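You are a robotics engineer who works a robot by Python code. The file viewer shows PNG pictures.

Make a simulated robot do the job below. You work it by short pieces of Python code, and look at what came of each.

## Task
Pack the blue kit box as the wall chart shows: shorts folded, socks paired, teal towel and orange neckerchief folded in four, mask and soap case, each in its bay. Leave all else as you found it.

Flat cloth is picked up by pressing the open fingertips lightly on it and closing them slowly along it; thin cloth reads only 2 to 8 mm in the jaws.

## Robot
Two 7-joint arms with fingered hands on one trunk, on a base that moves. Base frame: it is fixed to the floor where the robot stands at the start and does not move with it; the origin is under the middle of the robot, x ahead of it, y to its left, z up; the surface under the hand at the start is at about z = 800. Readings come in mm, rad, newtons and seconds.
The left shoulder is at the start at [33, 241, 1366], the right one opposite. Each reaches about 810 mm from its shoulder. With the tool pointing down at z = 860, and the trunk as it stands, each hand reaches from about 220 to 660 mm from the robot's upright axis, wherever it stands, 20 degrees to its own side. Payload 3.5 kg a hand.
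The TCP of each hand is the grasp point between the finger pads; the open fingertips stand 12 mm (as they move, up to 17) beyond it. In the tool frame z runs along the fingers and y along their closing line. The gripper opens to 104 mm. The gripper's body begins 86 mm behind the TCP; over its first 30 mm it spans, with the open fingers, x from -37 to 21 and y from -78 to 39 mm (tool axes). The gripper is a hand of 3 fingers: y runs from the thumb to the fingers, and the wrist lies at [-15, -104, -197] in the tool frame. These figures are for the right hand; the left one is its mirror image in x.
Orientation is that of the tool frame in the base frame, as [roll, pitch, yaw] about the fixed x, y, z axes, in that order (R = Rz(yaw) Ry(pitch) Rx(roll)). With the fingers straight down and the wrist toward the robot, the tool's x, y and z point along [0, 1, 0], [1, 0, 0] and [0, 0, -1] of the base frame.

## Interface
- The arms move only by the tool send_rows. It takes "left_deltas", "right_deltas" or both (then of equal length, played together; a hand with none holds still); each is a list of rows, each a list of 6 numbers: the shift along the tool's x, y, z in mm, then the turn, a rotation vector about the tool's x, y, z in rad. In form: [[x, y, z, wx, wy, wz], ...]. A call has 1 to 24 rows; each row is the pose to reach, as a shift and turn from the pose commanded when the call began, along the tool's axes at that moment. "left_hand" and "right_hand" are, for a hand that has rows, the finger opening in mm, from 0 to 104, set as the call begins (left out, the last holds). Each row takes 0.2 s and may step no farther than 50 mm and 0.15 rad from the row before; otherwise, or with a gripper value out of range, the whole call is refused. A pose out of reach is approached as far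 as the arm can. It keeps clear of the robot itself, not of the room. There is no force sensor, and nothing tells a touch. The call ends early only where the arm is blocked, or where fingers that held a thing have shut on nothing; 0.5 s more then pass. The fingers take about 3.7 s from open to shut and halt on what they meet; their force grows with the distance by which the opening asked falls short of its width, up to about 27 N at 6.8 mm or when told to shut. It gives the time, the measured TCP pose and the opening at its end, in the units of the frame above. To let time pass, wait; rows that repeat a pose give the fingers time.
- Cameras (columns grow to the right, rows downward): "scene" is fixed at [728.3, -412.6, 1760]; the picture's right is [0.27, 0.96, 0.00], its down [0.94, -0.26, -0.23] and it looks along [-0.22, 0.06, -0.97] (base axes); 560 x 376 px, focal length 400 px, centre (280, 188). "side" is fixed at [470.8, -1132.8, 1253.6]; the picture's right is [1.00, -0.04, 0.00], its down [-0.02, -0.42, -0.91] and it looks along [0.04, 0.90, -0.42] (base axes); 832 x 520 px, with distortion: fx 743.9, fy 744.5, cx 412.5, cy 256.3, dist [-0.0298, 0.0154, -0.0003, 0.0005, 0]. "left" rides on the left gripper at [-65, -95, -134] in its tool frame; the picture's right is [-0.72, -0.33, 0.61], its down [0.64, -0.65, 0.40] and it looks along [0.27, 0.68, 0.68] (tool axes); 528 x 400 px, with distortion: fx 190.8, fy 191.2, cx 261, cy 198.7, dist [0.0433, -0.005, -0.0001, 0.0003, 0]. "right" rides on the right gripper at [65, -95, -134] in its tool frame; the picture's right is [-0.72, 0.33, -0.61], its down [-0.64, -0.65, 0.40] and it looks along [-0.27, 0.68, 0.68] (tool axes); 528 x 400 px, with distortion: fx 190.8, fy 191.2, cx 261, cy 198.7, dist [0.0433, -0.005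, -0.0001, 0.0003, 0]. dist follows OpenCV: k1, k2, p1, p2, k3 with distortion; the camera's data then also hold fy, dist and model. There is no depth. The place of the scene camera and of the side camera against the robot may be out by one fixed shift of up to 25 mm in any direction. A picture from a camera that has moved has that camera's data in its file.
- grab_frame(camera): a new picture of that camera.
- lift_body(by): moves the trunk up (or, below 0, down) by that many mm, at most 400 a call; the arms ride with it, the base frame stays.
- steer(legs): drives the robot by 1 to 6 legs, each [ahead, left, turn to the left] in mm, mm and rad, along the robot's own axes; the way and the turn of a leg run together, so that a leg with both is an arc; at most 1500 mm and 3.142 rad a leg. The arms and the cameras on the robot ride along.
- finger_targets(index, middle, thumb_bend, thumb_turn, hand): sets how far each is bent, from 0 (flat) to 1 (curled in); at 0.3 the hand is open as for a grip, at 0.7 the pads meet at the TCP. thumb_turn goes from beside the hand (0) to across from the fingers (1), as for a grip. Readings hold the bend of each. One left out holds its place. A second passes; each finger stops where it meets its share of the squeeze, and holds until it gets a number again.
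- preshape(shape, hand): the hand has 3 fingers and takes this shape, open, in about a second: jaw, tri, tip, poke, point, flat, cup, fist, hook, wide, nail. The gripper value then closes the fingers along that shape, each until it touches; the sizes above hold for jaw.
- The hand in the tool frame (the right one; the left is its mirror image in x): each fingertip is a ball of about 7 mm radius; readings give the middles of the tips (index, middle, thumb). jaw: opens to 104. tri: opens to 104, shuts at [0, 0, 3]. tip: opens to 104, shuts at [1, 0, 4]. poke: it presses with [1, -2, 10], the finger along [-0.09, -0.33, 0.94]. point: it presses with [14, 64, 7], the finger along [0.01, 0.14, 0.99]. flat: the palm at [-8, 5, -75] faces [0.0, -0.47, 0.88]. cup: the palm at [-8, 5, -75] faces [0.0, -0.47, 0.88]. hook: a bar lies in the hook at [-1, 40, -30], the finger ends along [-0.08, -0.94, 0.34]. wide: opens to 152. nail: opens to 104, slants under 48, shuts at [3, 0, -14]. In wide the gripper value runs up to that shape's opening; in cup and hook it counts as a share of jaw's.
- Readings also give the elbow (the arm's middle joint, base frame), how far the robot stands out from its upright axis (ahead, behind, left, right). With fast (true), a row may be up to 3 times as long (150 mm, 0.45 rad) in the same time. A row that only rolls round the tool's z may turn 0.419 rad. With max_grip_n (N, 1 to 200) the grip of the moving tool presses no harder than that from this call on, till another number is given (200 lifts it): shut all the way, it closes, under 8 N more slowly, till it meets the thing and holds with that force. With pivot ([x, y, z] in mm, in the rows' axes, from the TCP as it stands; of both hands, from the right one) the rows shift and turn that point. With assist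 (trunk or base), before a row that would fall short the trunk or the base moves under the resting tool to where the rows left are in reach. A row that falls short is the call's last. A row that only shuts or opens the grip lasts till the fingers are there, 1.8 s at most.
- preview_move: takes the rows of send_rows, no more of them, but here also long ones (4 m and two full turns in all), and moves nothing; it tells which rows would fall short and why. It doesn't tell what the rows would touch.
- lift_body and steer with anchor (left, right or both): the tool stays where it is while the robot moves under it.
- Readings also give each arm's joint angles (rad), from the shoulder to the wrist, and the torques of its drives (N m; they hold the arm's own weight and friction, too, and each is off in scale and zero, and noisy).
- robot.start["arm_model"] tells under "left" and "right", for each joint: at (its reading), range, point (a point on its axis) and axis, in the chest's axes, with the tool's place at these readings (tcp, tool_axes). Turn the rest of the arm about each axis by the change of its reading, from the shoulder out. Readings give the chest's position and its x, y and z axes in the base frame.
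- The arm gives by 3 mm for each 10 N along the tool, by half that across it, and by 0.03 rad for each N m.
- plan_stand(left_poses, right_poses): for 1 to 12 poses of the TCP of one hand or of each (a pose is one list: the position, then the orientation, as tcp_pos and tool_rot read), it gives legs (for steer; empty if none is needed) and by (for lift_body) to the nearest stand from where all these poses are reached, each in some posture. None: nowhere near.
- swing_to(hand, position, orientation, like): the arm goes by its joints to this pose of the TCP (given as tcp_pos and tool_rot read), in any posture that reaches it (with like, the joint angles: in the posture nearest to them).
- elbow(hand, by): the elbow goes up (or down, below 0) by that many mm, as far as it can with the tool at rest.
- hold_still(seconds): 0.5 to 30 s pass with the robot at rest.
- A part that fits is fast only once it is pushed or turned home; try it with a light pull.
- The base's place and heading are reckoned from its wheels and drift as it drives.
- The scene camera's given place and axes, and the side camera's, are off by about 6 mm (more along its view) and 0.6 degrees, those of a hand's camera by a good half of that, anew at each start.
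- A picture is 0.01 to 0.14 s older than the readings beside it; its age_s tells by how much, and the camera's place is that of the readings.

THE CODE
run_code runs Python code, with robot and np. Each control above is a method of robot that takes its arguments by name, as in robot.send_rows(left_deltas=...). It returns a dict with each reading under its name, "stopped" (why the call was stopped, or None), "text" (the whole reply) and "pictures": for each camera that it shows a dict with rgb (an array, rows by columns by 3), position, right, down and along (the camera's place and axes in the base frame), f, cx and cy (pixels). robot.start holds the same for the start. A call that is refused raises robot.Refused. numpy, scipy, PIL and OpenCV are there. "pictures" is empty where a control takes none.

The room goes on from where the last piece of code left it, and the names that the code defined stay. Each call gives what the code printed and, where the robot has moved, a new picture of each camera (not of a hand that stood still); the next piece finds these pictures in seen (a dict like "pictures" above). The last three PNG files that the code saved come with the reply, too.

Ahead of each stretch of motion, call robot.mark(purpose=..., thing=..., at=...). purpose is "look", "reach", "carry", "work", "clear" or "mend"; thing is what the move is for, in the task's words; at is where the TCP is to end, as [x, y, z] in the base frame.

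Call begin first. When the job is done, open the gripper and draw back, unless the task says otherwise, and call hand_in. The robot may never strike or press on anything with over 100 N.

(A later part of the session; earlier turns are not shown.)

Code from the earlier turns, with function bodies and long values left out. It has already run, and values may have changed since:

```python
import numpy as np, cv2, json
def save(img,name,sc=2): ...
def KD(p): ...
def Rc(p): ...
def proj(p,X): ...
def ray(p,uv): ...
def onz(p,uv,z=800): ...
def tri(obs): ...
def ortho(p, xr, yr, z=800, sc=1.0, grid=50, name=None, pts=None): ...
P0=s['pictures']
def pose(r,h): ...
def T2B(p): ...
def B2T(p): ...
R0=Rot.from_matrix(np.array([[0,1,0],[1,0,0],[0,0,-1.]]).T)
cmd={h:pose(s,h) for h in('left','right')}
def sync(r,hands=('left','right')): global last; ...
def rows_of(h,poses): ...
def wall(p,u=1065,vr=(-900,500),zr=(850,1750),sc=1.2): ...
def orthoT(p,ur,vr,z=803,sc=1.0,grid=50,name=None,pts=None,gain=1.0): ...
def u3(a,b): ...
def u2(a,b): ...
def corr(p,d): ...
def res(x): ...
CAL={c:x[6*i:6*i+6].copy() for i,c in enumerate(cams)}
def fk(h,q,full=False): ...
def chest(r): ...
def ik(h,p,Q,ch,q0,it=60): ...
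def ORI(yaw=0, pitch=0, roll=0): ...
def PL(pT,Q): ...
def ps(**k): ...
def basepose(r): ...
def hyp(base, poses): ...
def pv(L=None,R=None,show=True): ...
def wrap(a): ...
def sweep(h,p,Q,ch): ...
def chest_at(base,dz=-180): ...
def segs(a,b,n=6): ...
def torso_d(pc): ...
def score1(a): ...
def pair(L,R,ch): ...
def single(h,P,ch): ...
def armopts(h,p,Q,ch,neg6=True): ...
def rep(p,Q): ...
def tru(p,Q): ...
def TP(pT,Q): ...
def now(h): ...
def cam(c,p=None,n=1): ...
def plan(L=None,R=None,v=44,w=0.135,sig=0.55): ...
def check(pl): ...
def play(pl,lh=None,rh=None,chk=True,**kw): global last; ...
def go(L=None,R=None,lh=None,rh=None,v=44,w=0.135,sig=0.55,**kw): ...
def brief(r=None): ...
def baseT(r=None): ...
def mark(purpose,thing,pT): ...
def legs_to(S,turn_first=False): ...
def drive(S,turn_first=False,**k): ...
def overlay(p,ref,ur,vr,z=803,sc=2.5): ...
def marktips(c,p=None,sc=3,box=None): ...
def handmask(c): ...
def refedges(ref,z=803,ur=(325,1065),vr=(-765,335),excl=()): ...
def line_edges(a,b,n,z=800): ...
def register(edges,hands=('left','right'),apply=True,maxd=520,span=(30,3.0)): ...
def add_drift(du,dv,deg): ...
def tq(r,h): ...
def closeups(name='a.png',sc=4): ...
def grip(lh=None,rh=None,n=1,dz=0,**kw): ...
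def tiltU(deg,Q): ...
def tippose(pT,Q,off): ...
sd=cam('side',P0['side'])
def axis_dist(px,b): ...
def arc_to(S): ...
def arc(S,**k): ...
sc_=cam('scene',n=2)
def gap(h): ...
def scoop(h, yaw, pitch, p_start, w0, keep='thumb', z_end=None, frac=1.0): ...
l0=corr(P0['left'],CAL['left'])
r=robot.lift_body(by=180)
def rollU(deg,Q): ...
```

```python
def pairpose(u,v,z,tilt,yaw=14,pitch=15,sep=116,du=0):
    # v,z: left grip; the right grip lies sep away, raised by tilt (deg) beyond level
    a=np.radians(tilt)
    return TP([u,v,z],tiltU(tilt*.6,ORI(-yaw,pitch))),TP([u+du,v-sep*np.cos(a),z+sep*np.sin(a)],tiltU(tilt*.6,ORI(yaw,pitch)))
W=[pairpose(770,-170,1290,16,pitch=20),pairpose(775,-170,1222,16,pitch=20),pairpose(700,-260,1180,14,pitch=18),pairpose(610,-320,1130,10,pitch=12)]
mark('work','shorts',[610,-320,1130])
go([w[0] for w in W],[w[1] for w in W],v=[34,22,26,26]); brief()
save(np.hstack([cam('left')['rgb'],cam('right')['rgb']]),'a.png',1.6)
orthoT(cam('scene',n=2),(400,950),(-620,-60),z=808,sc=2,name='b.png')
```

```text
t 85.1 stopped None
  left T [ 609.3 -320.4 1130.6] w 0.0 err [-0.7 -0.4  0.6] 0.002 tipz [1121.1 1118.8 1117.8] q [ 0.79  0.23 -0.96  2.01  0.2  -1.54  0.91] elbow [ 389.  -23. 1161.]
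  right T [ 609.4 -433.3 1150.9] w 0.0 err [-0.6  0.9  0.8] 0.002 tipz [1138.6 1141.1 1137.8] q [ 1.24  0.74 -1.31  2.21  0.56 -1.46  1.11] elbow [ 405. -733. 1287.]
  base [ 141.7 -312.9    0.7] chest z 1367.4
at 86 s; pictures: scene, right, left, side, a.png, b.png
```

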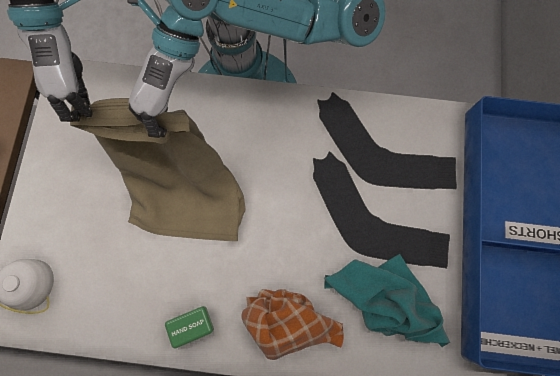

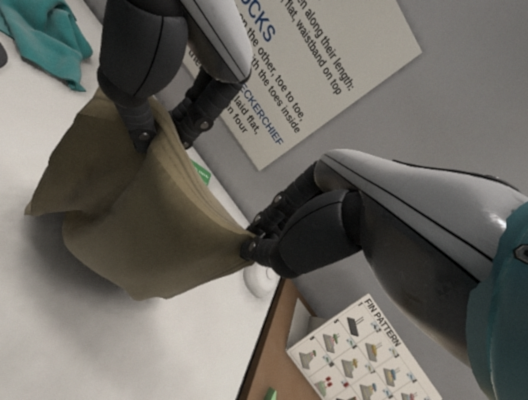

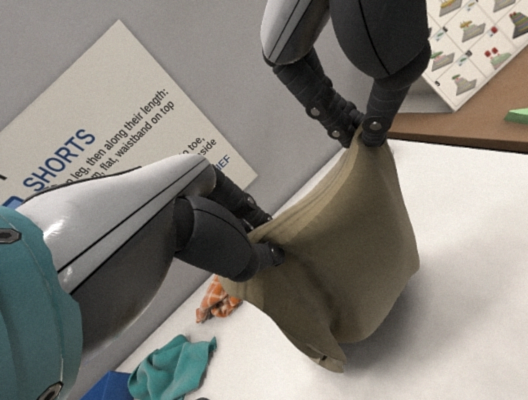

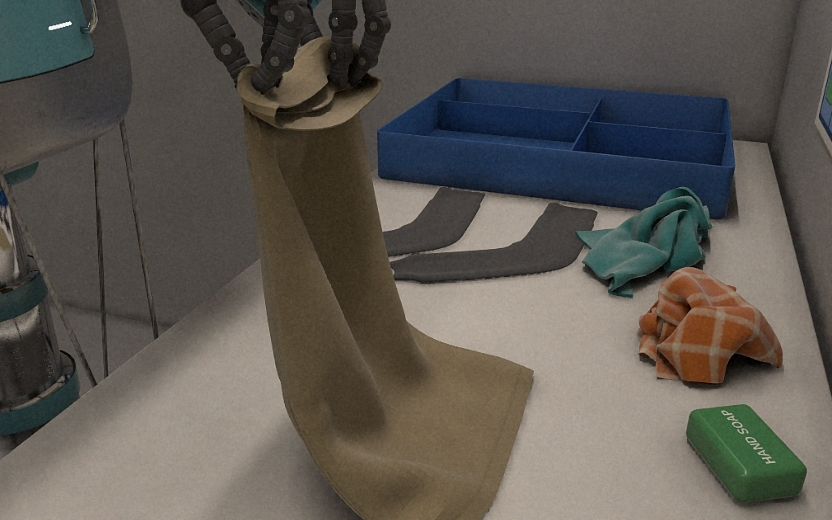

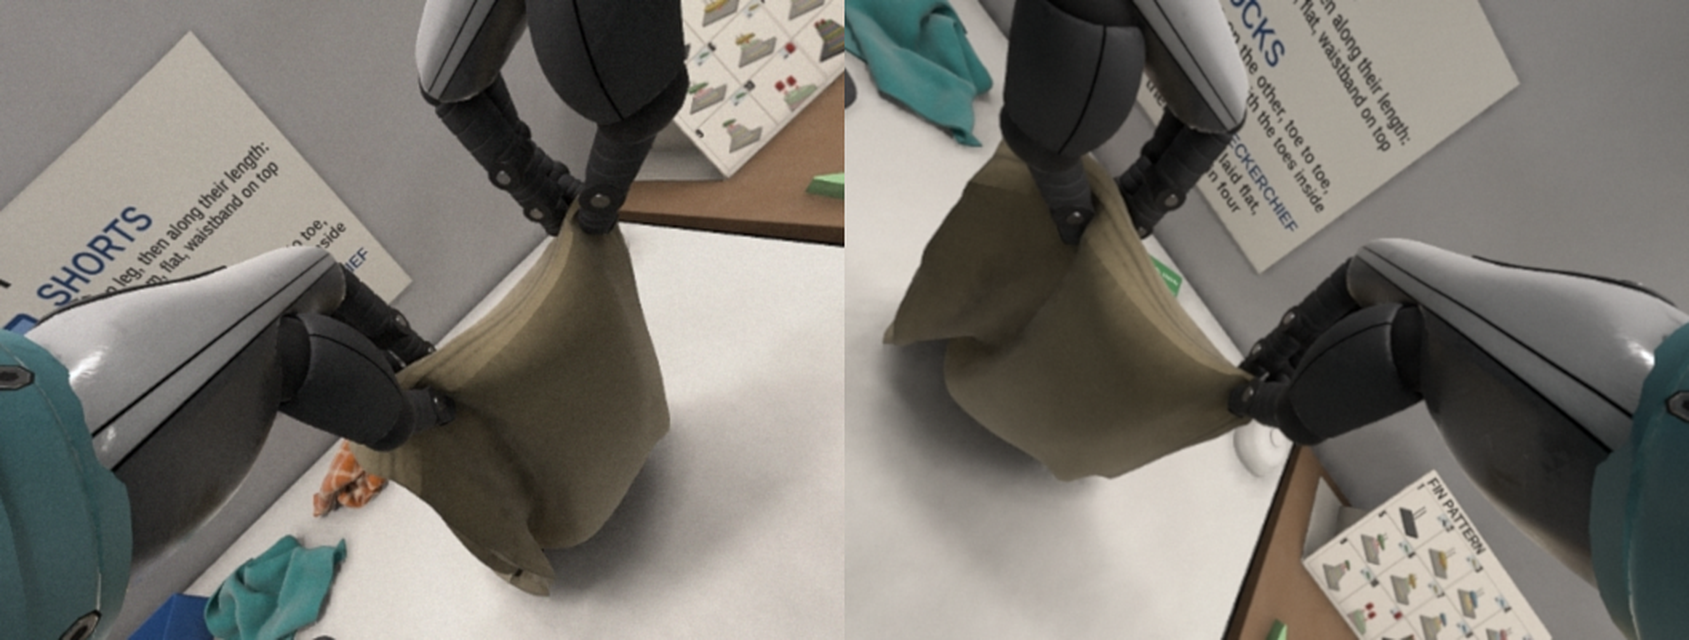

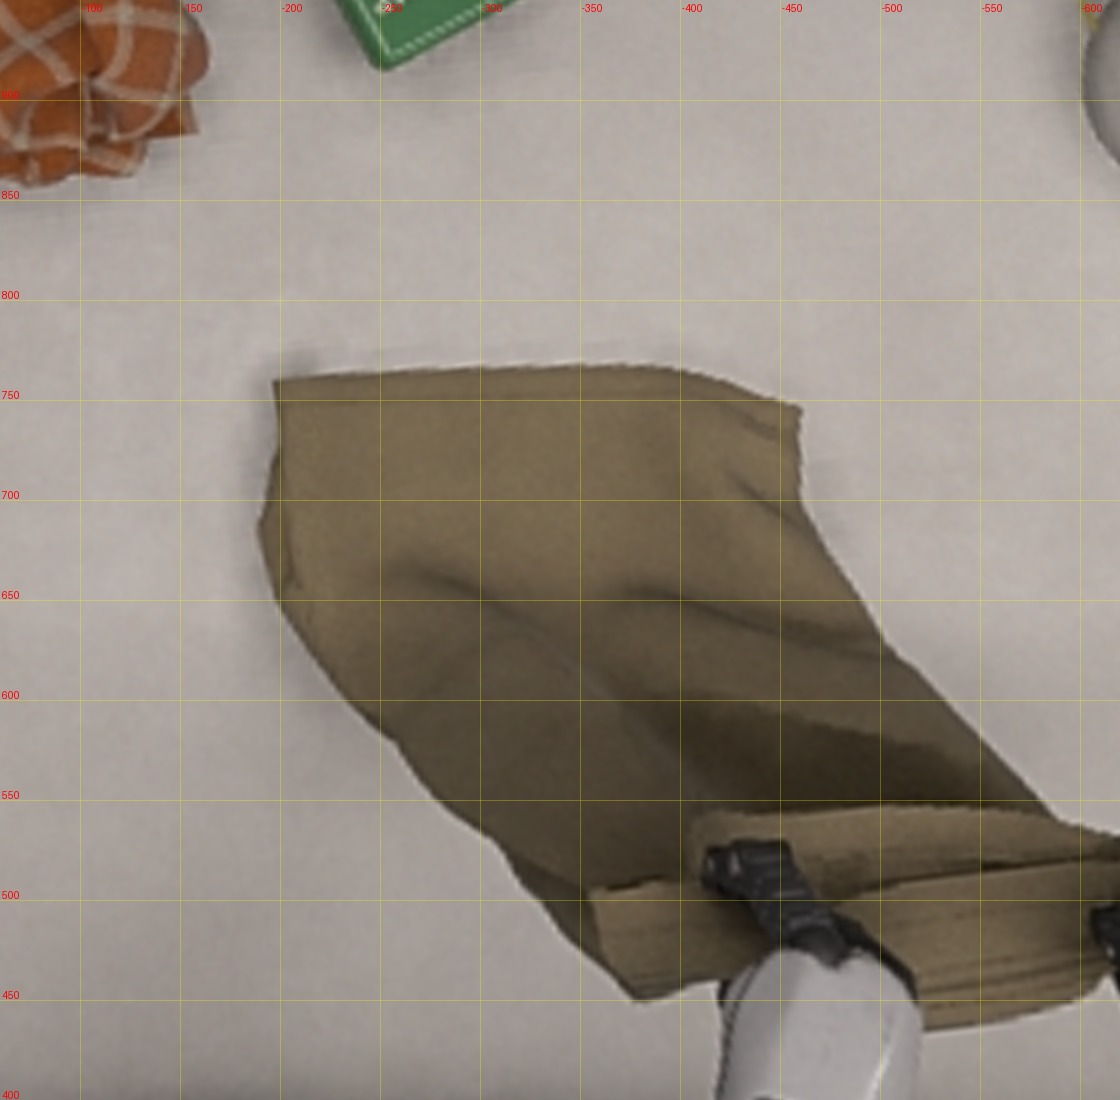

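```python
W=[pairpose(545,-345,1080,6,pitch=8),pairpose(485,-352,1010,3,pitch=5)]
mark('work','shorts',[485,-352,1010])
go([w[0] for w in W],[w[1] for w in W],v=24); brief()
save(np.hstack([cam('left')['rgb'],cam('right')['rgb']]),'a.png',1.6)
orthoT(cam('scene',n=2),(350,850),(-620,-60),z=808,sc=2,name='b.png')
```

```text
t 88.3 stopped None
  left T [ 484.7 -352.5 1010.6] w 0.0 err [-0.3 -0.5  0.6] 0.002 tipz [1000.5  999.2  999.8] q [ 0.55  0.18 -1.26  2.05 -0.08 -1.64  1.07] elbow [ 328.  -41. 1108.]
  right T [ 484.8 -465.6 1017. ] w 0.0 err [-0.3  2.3  0.9] 0.007 tipz [1005.  1006.3 1005.4] q [ 0.86  0.95 -1.51  2.43  0.16 -1.35  1.33] elbow [ 324. -780. 1232.]
  base [ 141.7 -312.9    0.7] chest z 1366.9
at 89 s; pictures: scene, right, left, side, a.png, b.png
```

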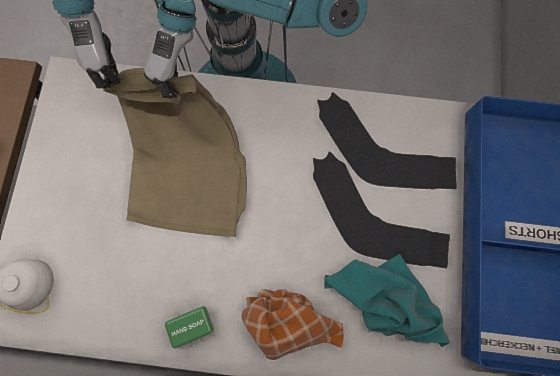

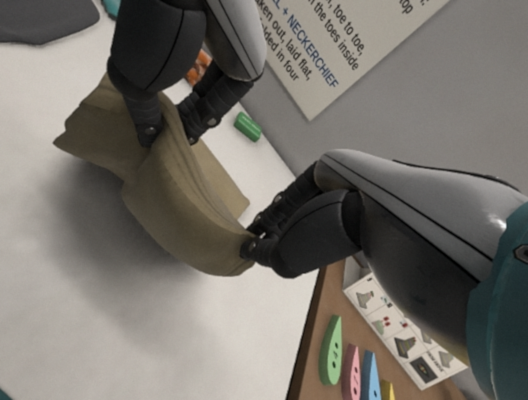

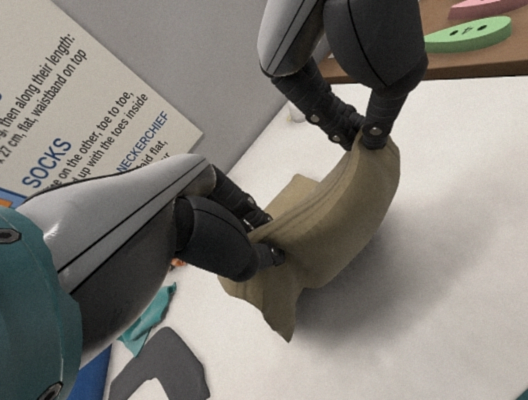

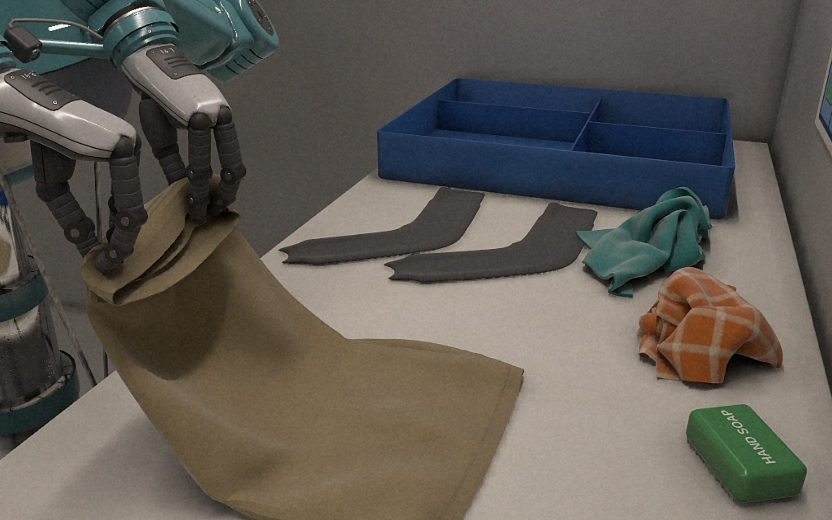

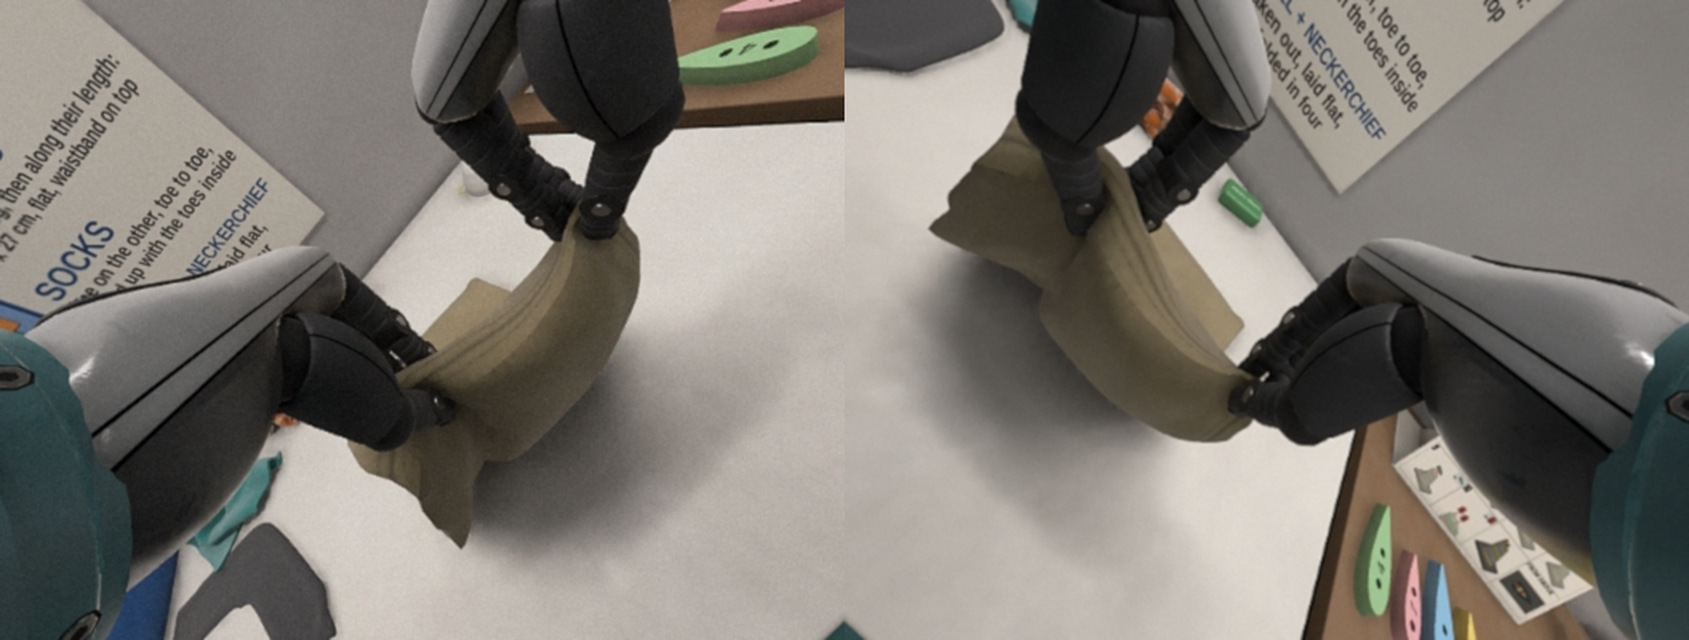

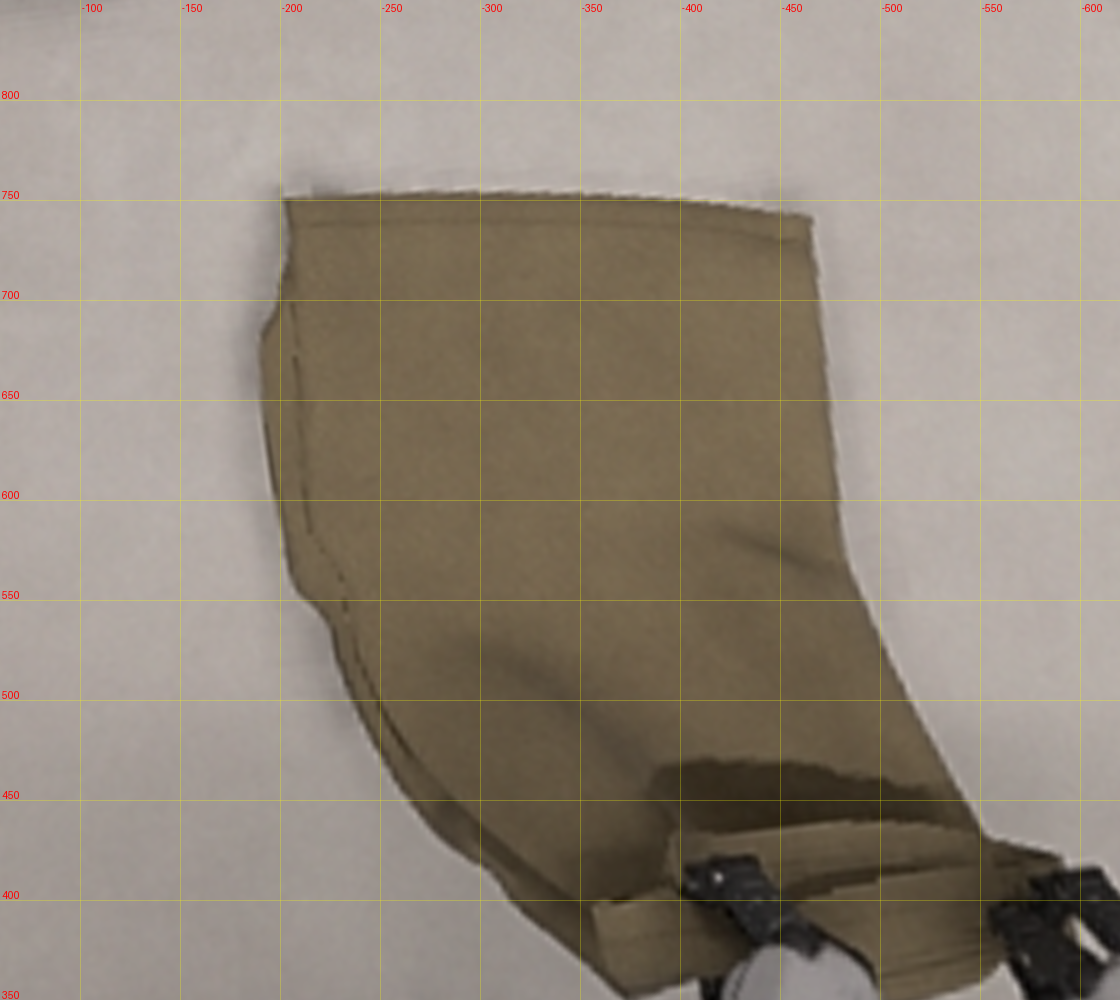

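```python
W=[pairpose(560,-348,990,2,pitch=8,sep=114),pairpose(665,-346,905,0,pitch=14,sep=114),pairpose(716,-345,832,0,pitch=18,sep=114,du=6)]
pl=plan([w[0] for w in W],[w[1] for w in W],v=[26,26,20]); ok=check(pl); print(ok)
mark('work','shorts',[716,-345,832])
if ok:
    play(pl)
else:
    go([W[0][0],pairpose(625,-347,975,1,pitch=10,sep=114)[0]],[W[0][1],pairpose(625,-347,975,1,pitch=10,sep=114)[1]],v=26)
    r=robot.lift_body(by=-70); sync(r)
    W=[pairpose(690,-346,872,0,pitch=12,sep=114,du=4),pairpose(716,-345,832,0,pitch=12,sep=114,du=6)]
    go([w[0] for w in W],[w[1] for w in W],v=[24,18])
brief()
orthoT(cam('scene',n=2),(400,850),(-620,-60),z=812,sc=2,name='b.png')
```

```text
PREVIEW: left hand would fall short: row 15 (row 15: the arm is stretched; short by 5.0 mm and 0.0 rad; the last pose is in reach with the trunk moved by -100.0 mm; with assist the robot looks for a place from which the rows are in reach)
False
t 94.3 stopped None
  left T [ 715.3 -344.5  830.7] w 0.0 err [-0.7  0.5 -1.3] 0.008 tipz [820.5 820.1 818.6] q [ 0.77 -0.04 -1.08  0.94 -0.06 -0.76  0.93] elbow [ 389. -107. 1075.]
  right T [ 721.8 -459.   830.9] w 0.0 err [-0.2  0.  -1.1] 0.007 tipz [819.3 819.9 817.7] q [ 0.63  0.42 -0.9   1.3   0.22 -0.66  0.65] elbow [ 356. -652. 1065.]
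  base [ 141.7 -312.9    0.7] chest z 1296.3
at 94 s; pictures: scene, right, left, side, b.png
```

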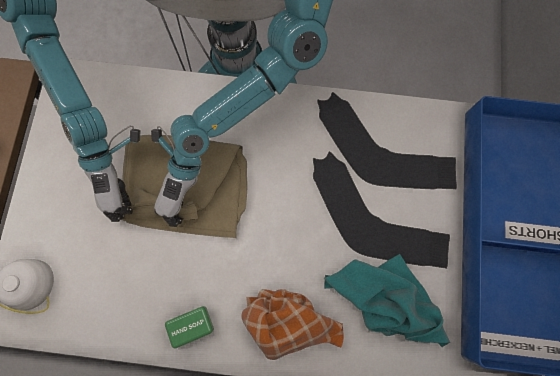

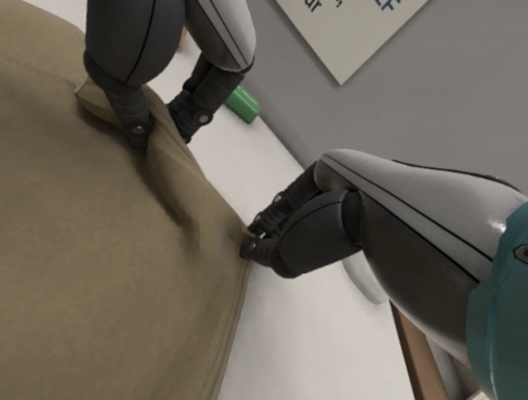

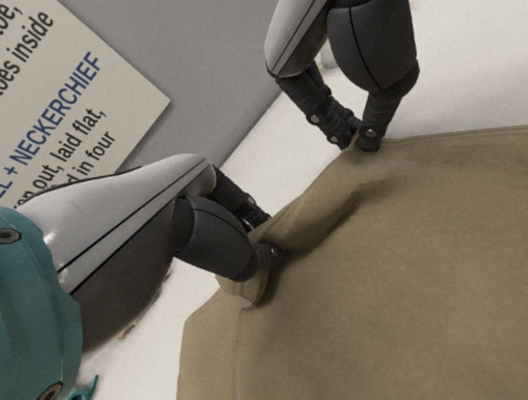

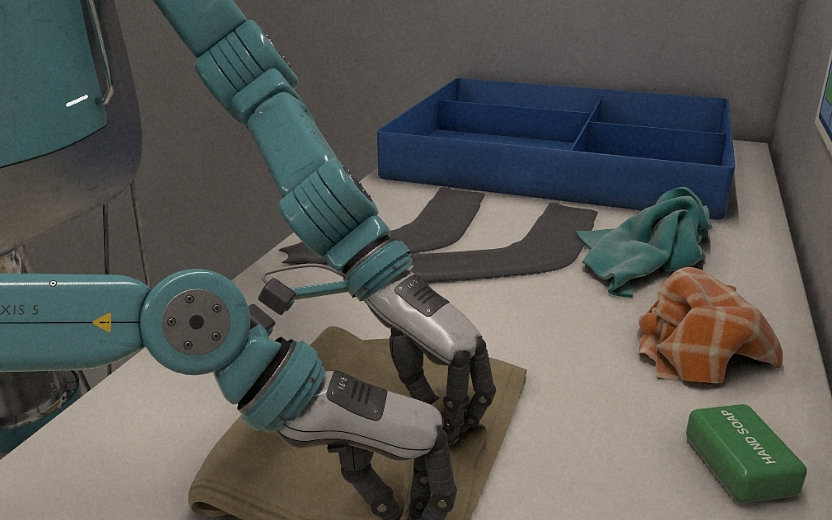

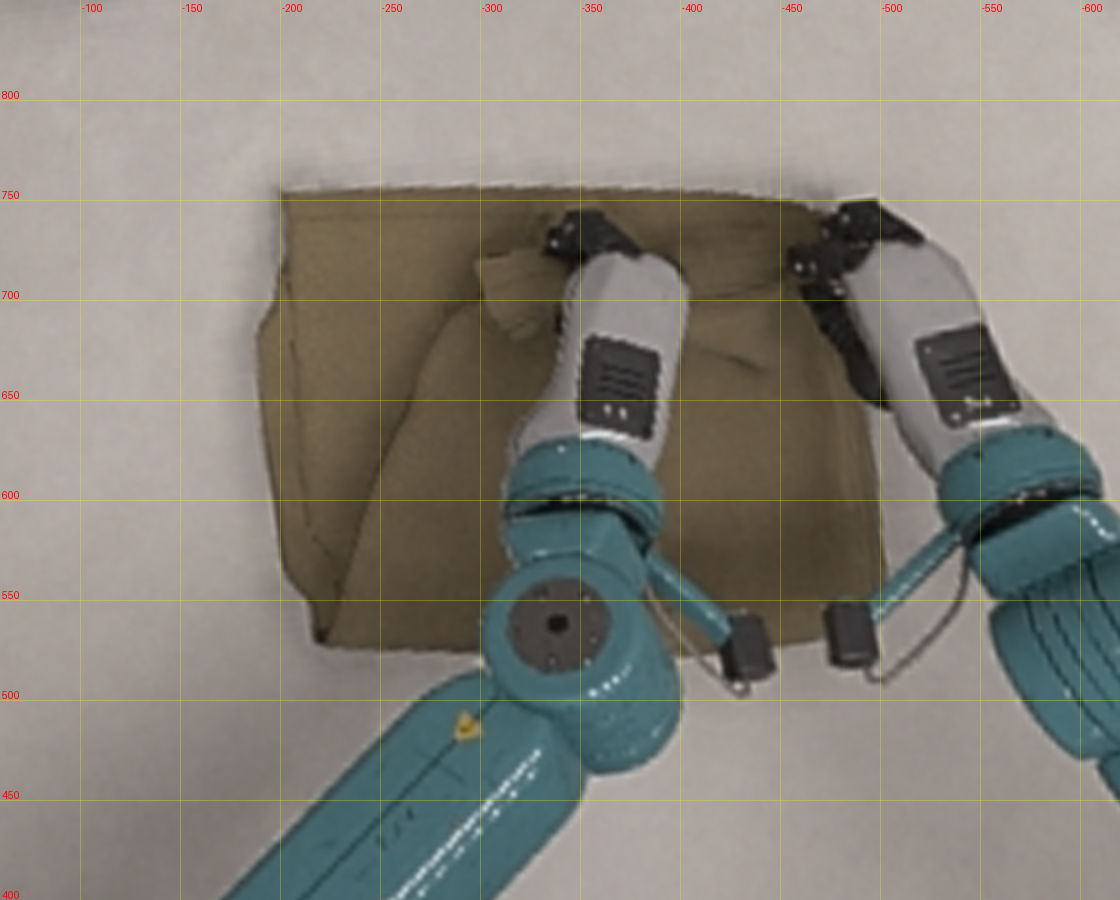

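```python
mark('work','shorts',[742,-345,822])
go([TP([716,-345,821.5],ORI(-8,3))],[TP([721,-459,821.5],ORI(8,3))],v=10,w=0.06,sig=0.4); brief()
n=9
pl={'left':[TP([716+25*(i+1)/n,-345-3*(i+1)/n,821.5],ORI(-8,3-2*(i+1)/n)) for i in range(n)],'right':[TP([721+25*(i+1)/n,-459+3*(i+1)/n,821.5],ORI(8,3-2*(i+1)/n)) for i in range(n)]}
play(pl,lh=50,rh=50); brief()
mark('clear','shorts',[690,-320,900])
go([TP([742,-346,865],ORI(-8,4)),TP([660,-290,910],ORI(-10,4))],[TP([746,-458,865],ORI(8,4)),TP([660,-480,910],ORI(10,4))],v=30); brief()
orthoT(cam('scene',n=2),(400,850),(-620,-60),z=812,sc=2,name='b.png')
save(np.hstack([cam('left')['rgb'],cam('right')['rgb']]),'a.png',1.6)
```

```text
t 95.6 stopped None
  left T [ 716.3 -343.9  822.6] w 0.0 err [0.3 1.1 1.1] 0.027 tipz [812.4 811.4 812.4] q [ 0.89 -0.11 -1.17  0.75  0.17 -0.8   0.95] elbow [ 410. -129. 1103.]
  right T [ 721.1 -459.9  821.9] w 0.0 err [ 0.1 -0.9  0.4] 0.024 tipz [811.4 810.8 810.8] q [ 0.7   0.36 -0.9   1.19  0.33 -0.81  0.63] elbow [ 374. -634. 1073.]
  base [ 141.7 -312.9    0.7] chest z 1297.0
PREVIEW: left hand would fall short: row 9 (row 9: the arm is stretched; short by 5.0 mm and 0.0 rad; the last pose is in reach with the trunk moved by -100.0 mm; with assist the robot looks for a place from which the rows are in reach)
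Traceback (most recent call last):
  File "code49", line 6, in <module>
    play(pl,lh=50,rh=50); brief()
    ~~~~^^^^^^^^^^^^^^^^
  File "code15", line 43, in play
    if chk and not check(pl): raise RuntimeError('not in reach; nothing moved')
                              ^^^^^^^^^^^^^^^^^^^^^^^^^^^^^^^^^^^^^^^^^^^^^^^^^
RuntimeError: not in reach; nothing moved
at 96 s; pictures: scene, right, left, side
```

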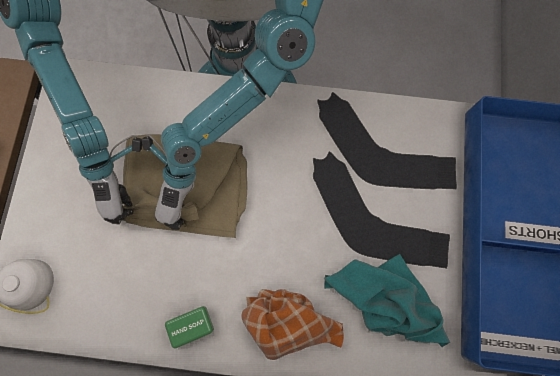

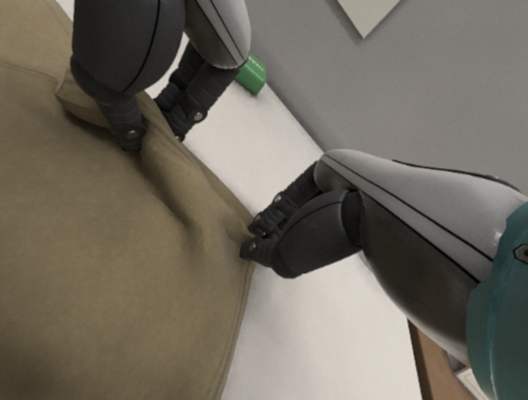

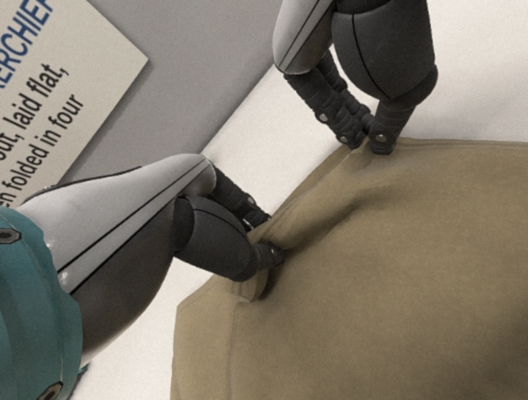

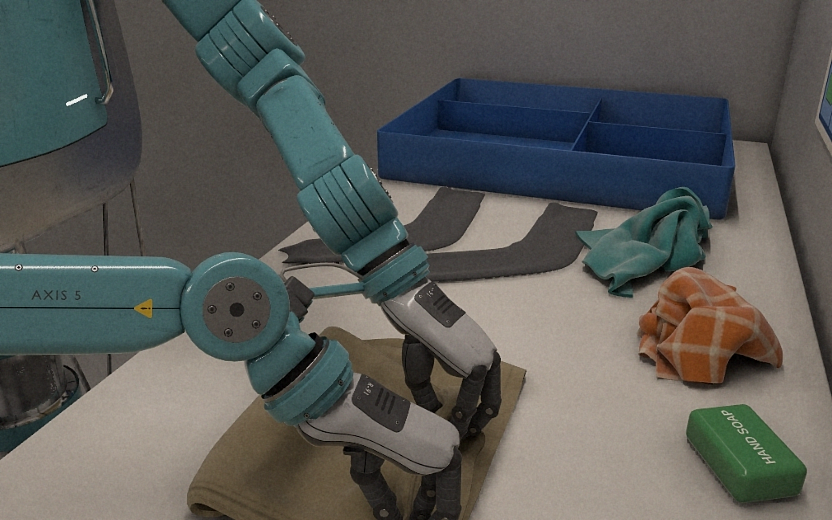

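```python
def handpts(h,P):
    sg=1 if h=='left' else -1
    return P[0]+P[1].apply(np.array([[0,0,0],[0,0,-50],[0,25,-100],[0,-50,-125],[-65*sg,-95,-134],[-35*sg,-85,-140],[15*sg,-104,-197]])),np.array([12,30,32,42,20,12,58])
def handgap(pl):
    N=len(next(iter(pl.values()))); m=[]
    for i in range(N):
        a,ra=handpts('left',pl['left'][i] if 'left' in pl else cmd['left']); b,rb=handpts('right',pl['right'][i] if 'right' in pl else cmd['right'])
        m.append((np.linalg.norm(a[:,None]-b[None],axis=2)-ra[:,None]-rb[None]).min())
    return np.array(m)
_check=check
def check(pl,mingap=8):
    g=handgap(pl)
    if g.min()<mingap and g.argmin()>1: print('HANDS CLOSE',g.round()); return False
    return _check(pl)
n=9
f=lambda i:(i+1)/n
yw=lambda i:8+min(1,(i+1)/2)*11
pl={'left':[TP([716+20*f(i),-345-3*f(i),821.5],ORI(-yw(i),3)) for i in range(n)],'right':[TP([721+24*f(i),-459+3*f(i),821.5],ORI(yw(i),3-f(i))) for i in range(n)]}
print(handgap(pl).round())
mark('work','shorts',[736,-348,822])
play(pl,lh=50,rh=50); brief()
mark('clear','shorts',[660,-290,910])
go([TP([734,-346,865],ORI(-19,4)),TP([660,-290,910],ORI(-10,4))],[TP([744,-458,865],ORI(19,4)),TP([660,-480,910],ORI(10,4))],v=30); brief()
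orthoT(cam('scene',n=2),(400,850),(-620,-60),z=812,sc=2,name='b.png')
save(np.hstack([cam('left')['rgb'],cam('right')['rgb']]),'a.png',1.6)
```

```text
[-5. 16. 16. 15. 14. 14. 13. 13. 12.]
t 97.8 stopped None
  left T [ 734.6 -346.7  820.6] w 51.2 err [-1.4  1.3 -0.9] 0.01 tipz [811.5 810.8 809.9] q [ 1.03 -0.18 -1.39  0.47  0.58 -0.57  0.69] elbow [ 426. -151. 1134.]
  right T [ 745.3 -456.8  820.2] w 50.2 err [ 0.3 -0.8 -1.3] 0.011 tipz [810.3 809.7 808.3] q [ 0.83  0.32 -0.97  0.97  0.61 -0.68  0.3 ] elbow [ 402. -621. 1094.]
  base [ 141.7 -312.9    0.7] chest z 1297.0
t 99.9 stopped None
  left T [ 659.1 -289.6  909.2] w 49.9 err [-0.9  0.4 -0.8] 0.007 tipz [901.  900.4 897.3] q [ 1.02  0.31 -1.41  1.57  0.33 -1.2   1.18] elbow [ 426.   -3. 1127.]
  right T [ 659.5 -480.5  908.8] w 49.9 err [-0.5 -0.5 -1.2] 0.009 tipz [900.  899.5 895.7] q [ 0.62  0.61 -0.85  1.78  0.34 -1.13  0.73] elbow [ 340. -705. 1083.]
  base [ 141.7 -312.9    0.7] chest z 1296.1
at 100 s; pictures: scene, right, left, side, b.png, a.png
```

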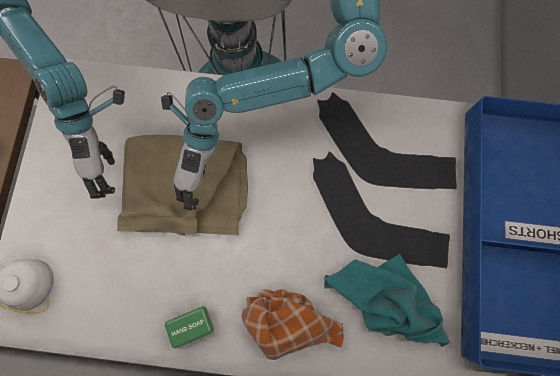

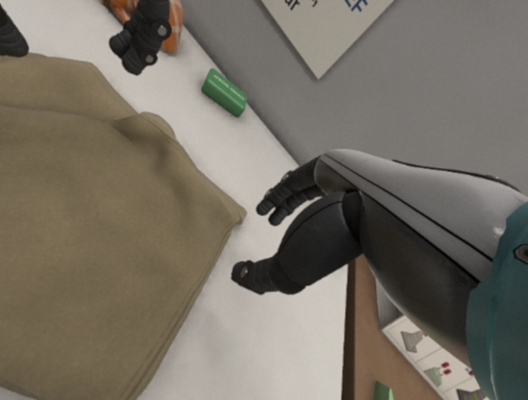

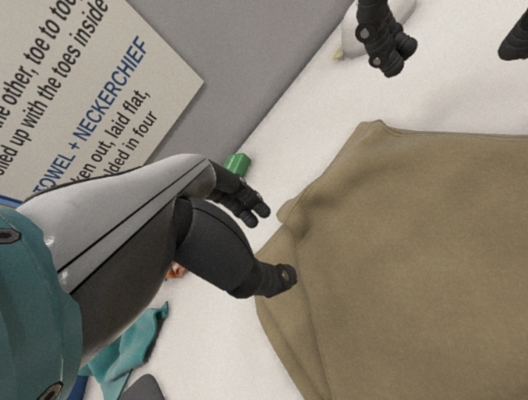

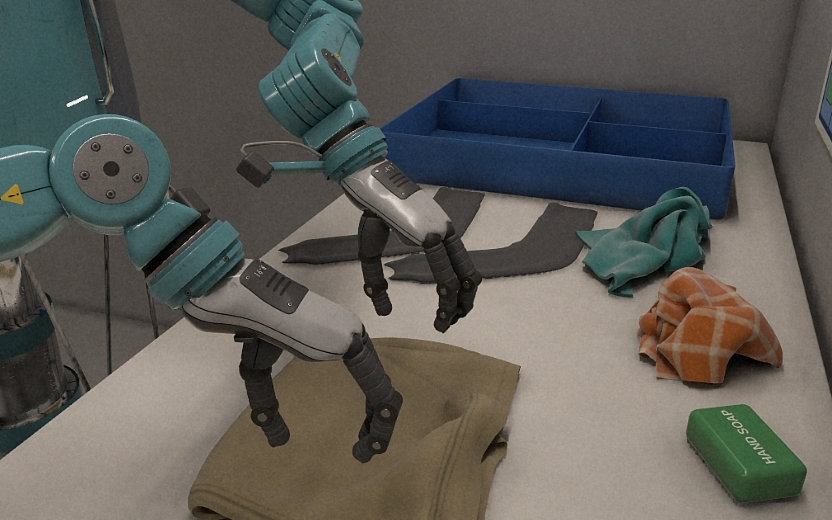

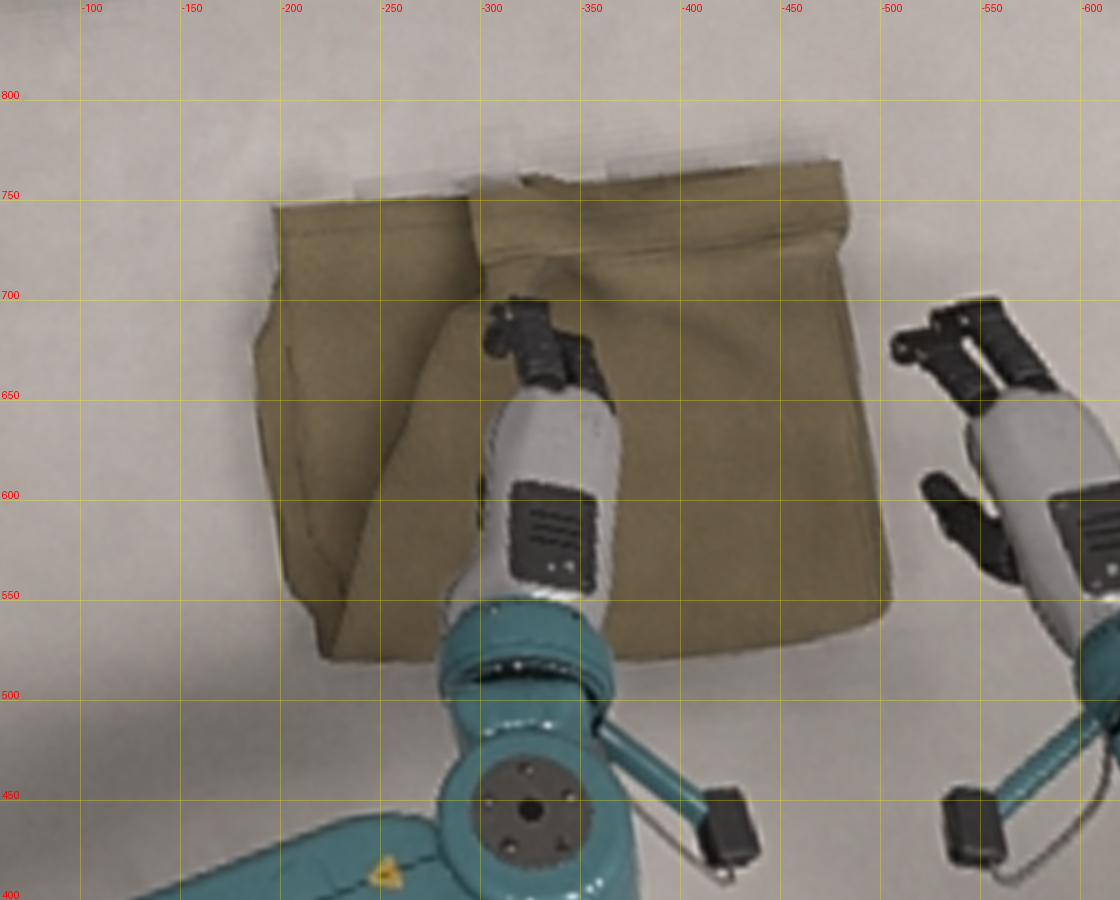

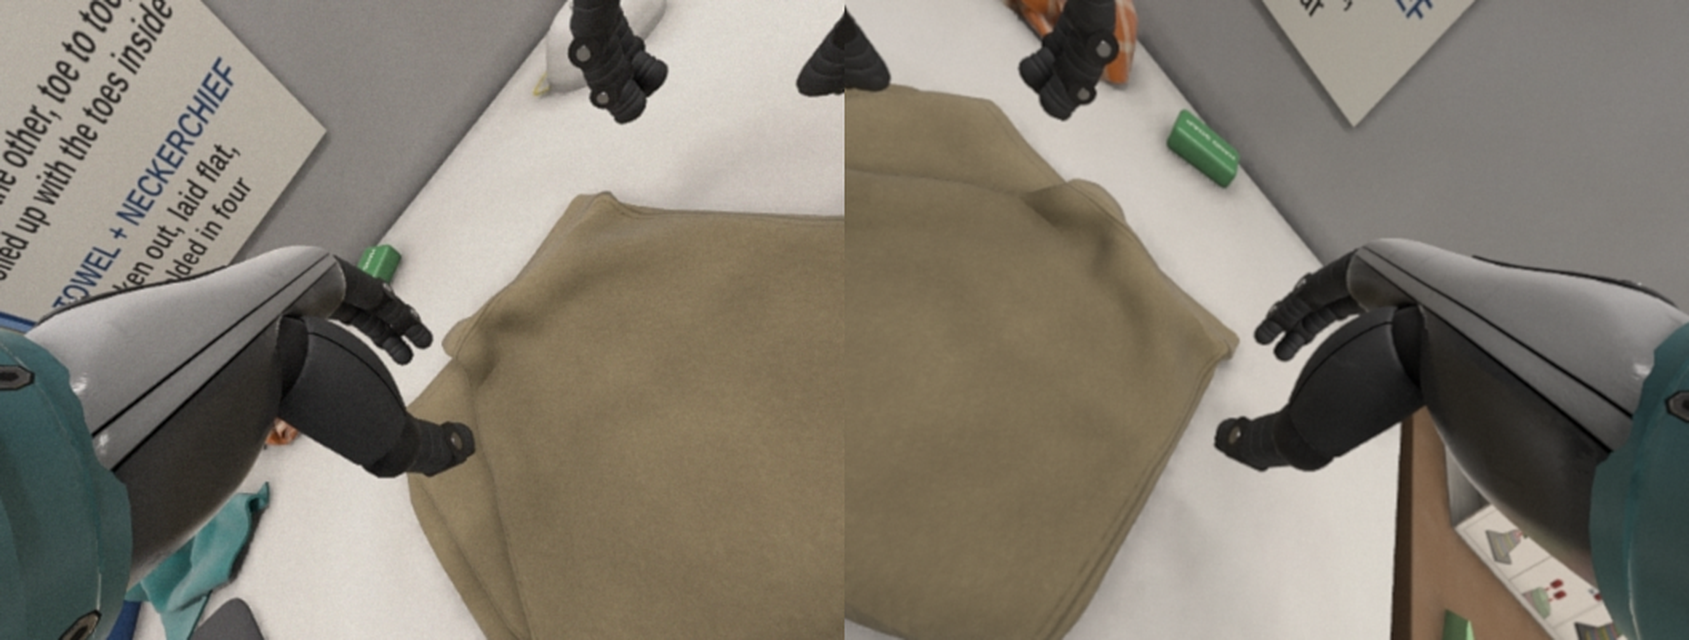

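```python
def edge_pose(F,yaw,D,dh,press,keep='fingers',extra=1.0):
    # F: (u,v,z) of the resting tip's middle; D: tip distance; dh: fingers' height over the thumb's
    pit=np.degrees(np.arcsin(np.clip(dh/D,-.6,.6)))+extra; Q=ORI(yaw,pit)
    o=np.array([0,D/2 if keep=='fingers' else -D/2,3.8 if keep=='fingers' else 3.0])
    return TP(np.array(F,float)-[0,0,press]-B2T(Q.apply(o)),Q)
def edge_close(F,yaw,D0,D1,dh,press,keep='fingers',extra=1.0,pad=2):
    n=int(np.ceil((D0-D1)/5.6))
    return [edge_pose(F,yaw,max(D1,D0-5.6*(i+1)),dh,press,keep,extra) for i in range(n+pad)]
FL=[565,-262,816];FR=[577,-458,816]
l0=edge_pose(FL,-3,58,8.7,3.5); r0=edge_pose(FR,10,58,8.7,3.5)
up=lambda P,dz,du=0:(P[0]+rep(T2B([du,0,dz]),R0)[0]-rep(np.zeros(3),R0)[0],P[1])
mark('reach','shorts',[536,-260,812])
go([up(l0,50,-6),l0],[up(r0,50,-6),r0],lh=44,rh=44,v=[36,14],sig=0.45); brief()
save(np.hstack([cam('left')['rgb'],cam('right')['rgb']]),'a.png',1.6)
```

```text
t 102.2 stopped None
  left T [ 534.6 -261.3  816.4] w 44.8 err [-1.2 -0.9  5. ] 0.006 tipz [810.4 809.8 802.8] q [ 0.7   0.42 -1.58  1.78 -0.19 -1.32  1.57] elbow [ 351.   28. 1064.]
  right T [ 547.7 -461.6  816.6] w 44.5 err [-0.5  1.5  5.2] 0.009 tipz [809.5 810.2 802.3] q [ 0.22  0.64 -0.92  1.9  -0.17 -0.94  1.03] elbow [ 245. -714. 1047.]
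  base [ 141.5 -312.8    0.7] chest z 1297.4
at 102 s; pictures: scene, right, left, side, a.png
```

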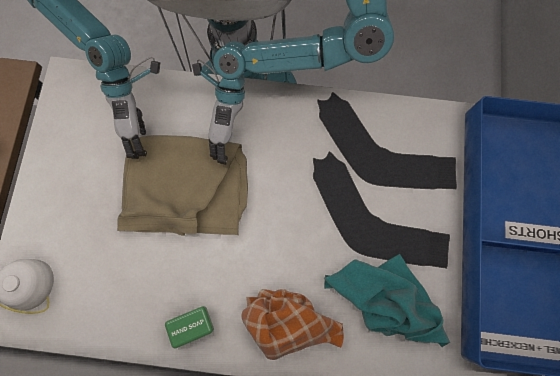

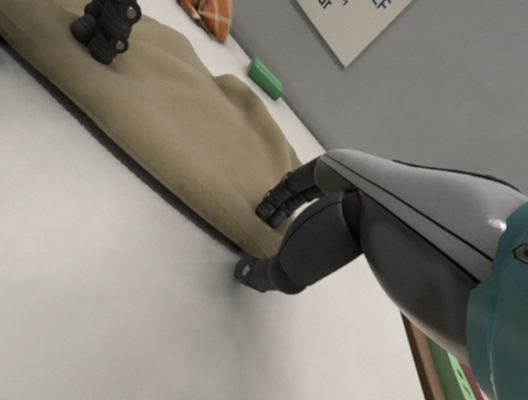

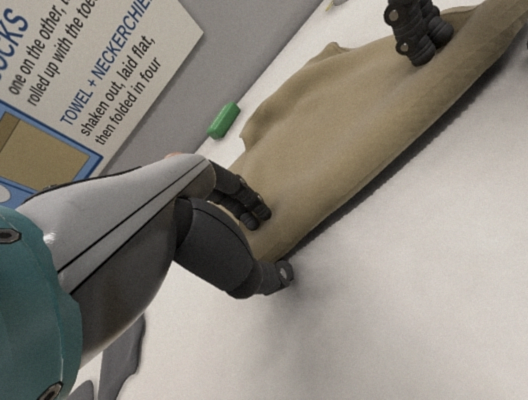

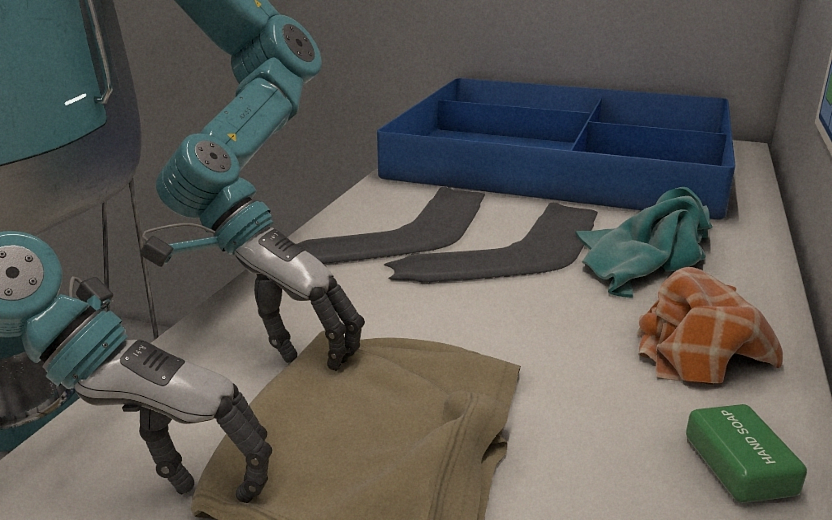

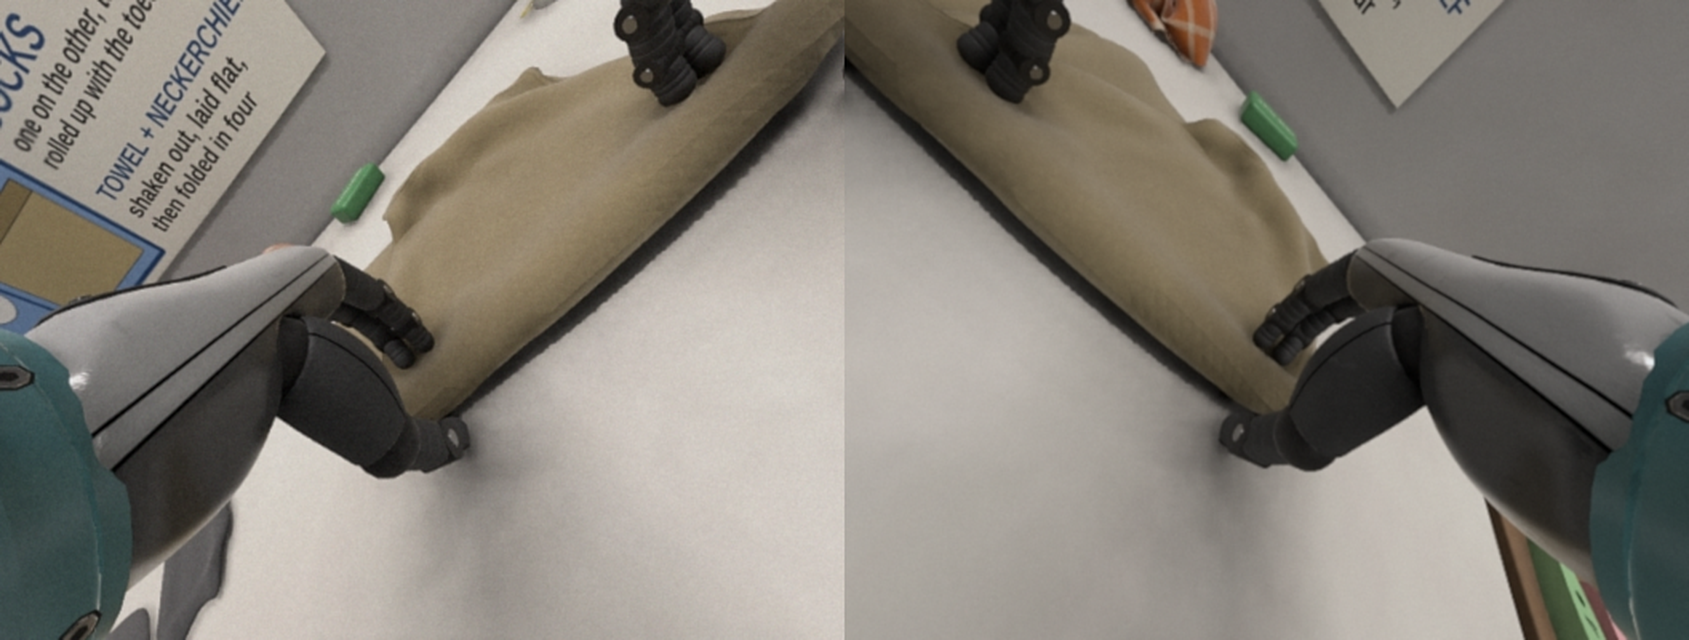

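```python
FL=[564,-262,817];FR=[576,-458,817]
mark('work','shorts',[555,-262,815])
play({'left':edge_close(FL,-3,58,25,10,3.0),'right':edge_close(FR,10,58,25,10,3.0)},lh=0,rh=0); brief(); print(gap('left'),gap('right'))
save(np.hstack([cam('left')['rgb'],cam('right')['rgb']]),'a.png',1.6)
```

```text
t 104.3 stopped None
  left T [ 548.5 -263.1  818.2] w 7.4 err [-2.5 -1.8  5.9] 0.005 tipz [809.1 809.9 802.8] q [ 0.64  0.4  -1.65  1.7  -0.55 -1.32  1.74] elbow [ 337.   22. 1051.]
  right T [ 562.4 -458.2  818.4] w 5.1 err [-0.9  2.   6.1] 0.004 tipz [808.6 808.9 802.7] q [ 0.06  0.58 -0.83  1.82 -0.63 -0.7   1.25] elbow [ 206. -699. 1031.]
  base [ 141.7 -312.9    0.7] chest z 1296.6
[ 8.9 11.2 22.  22.3] [ 8.6 10.6 21.1 22.1]
at 105 s; pictures: scene, right, left, side, a.png
```

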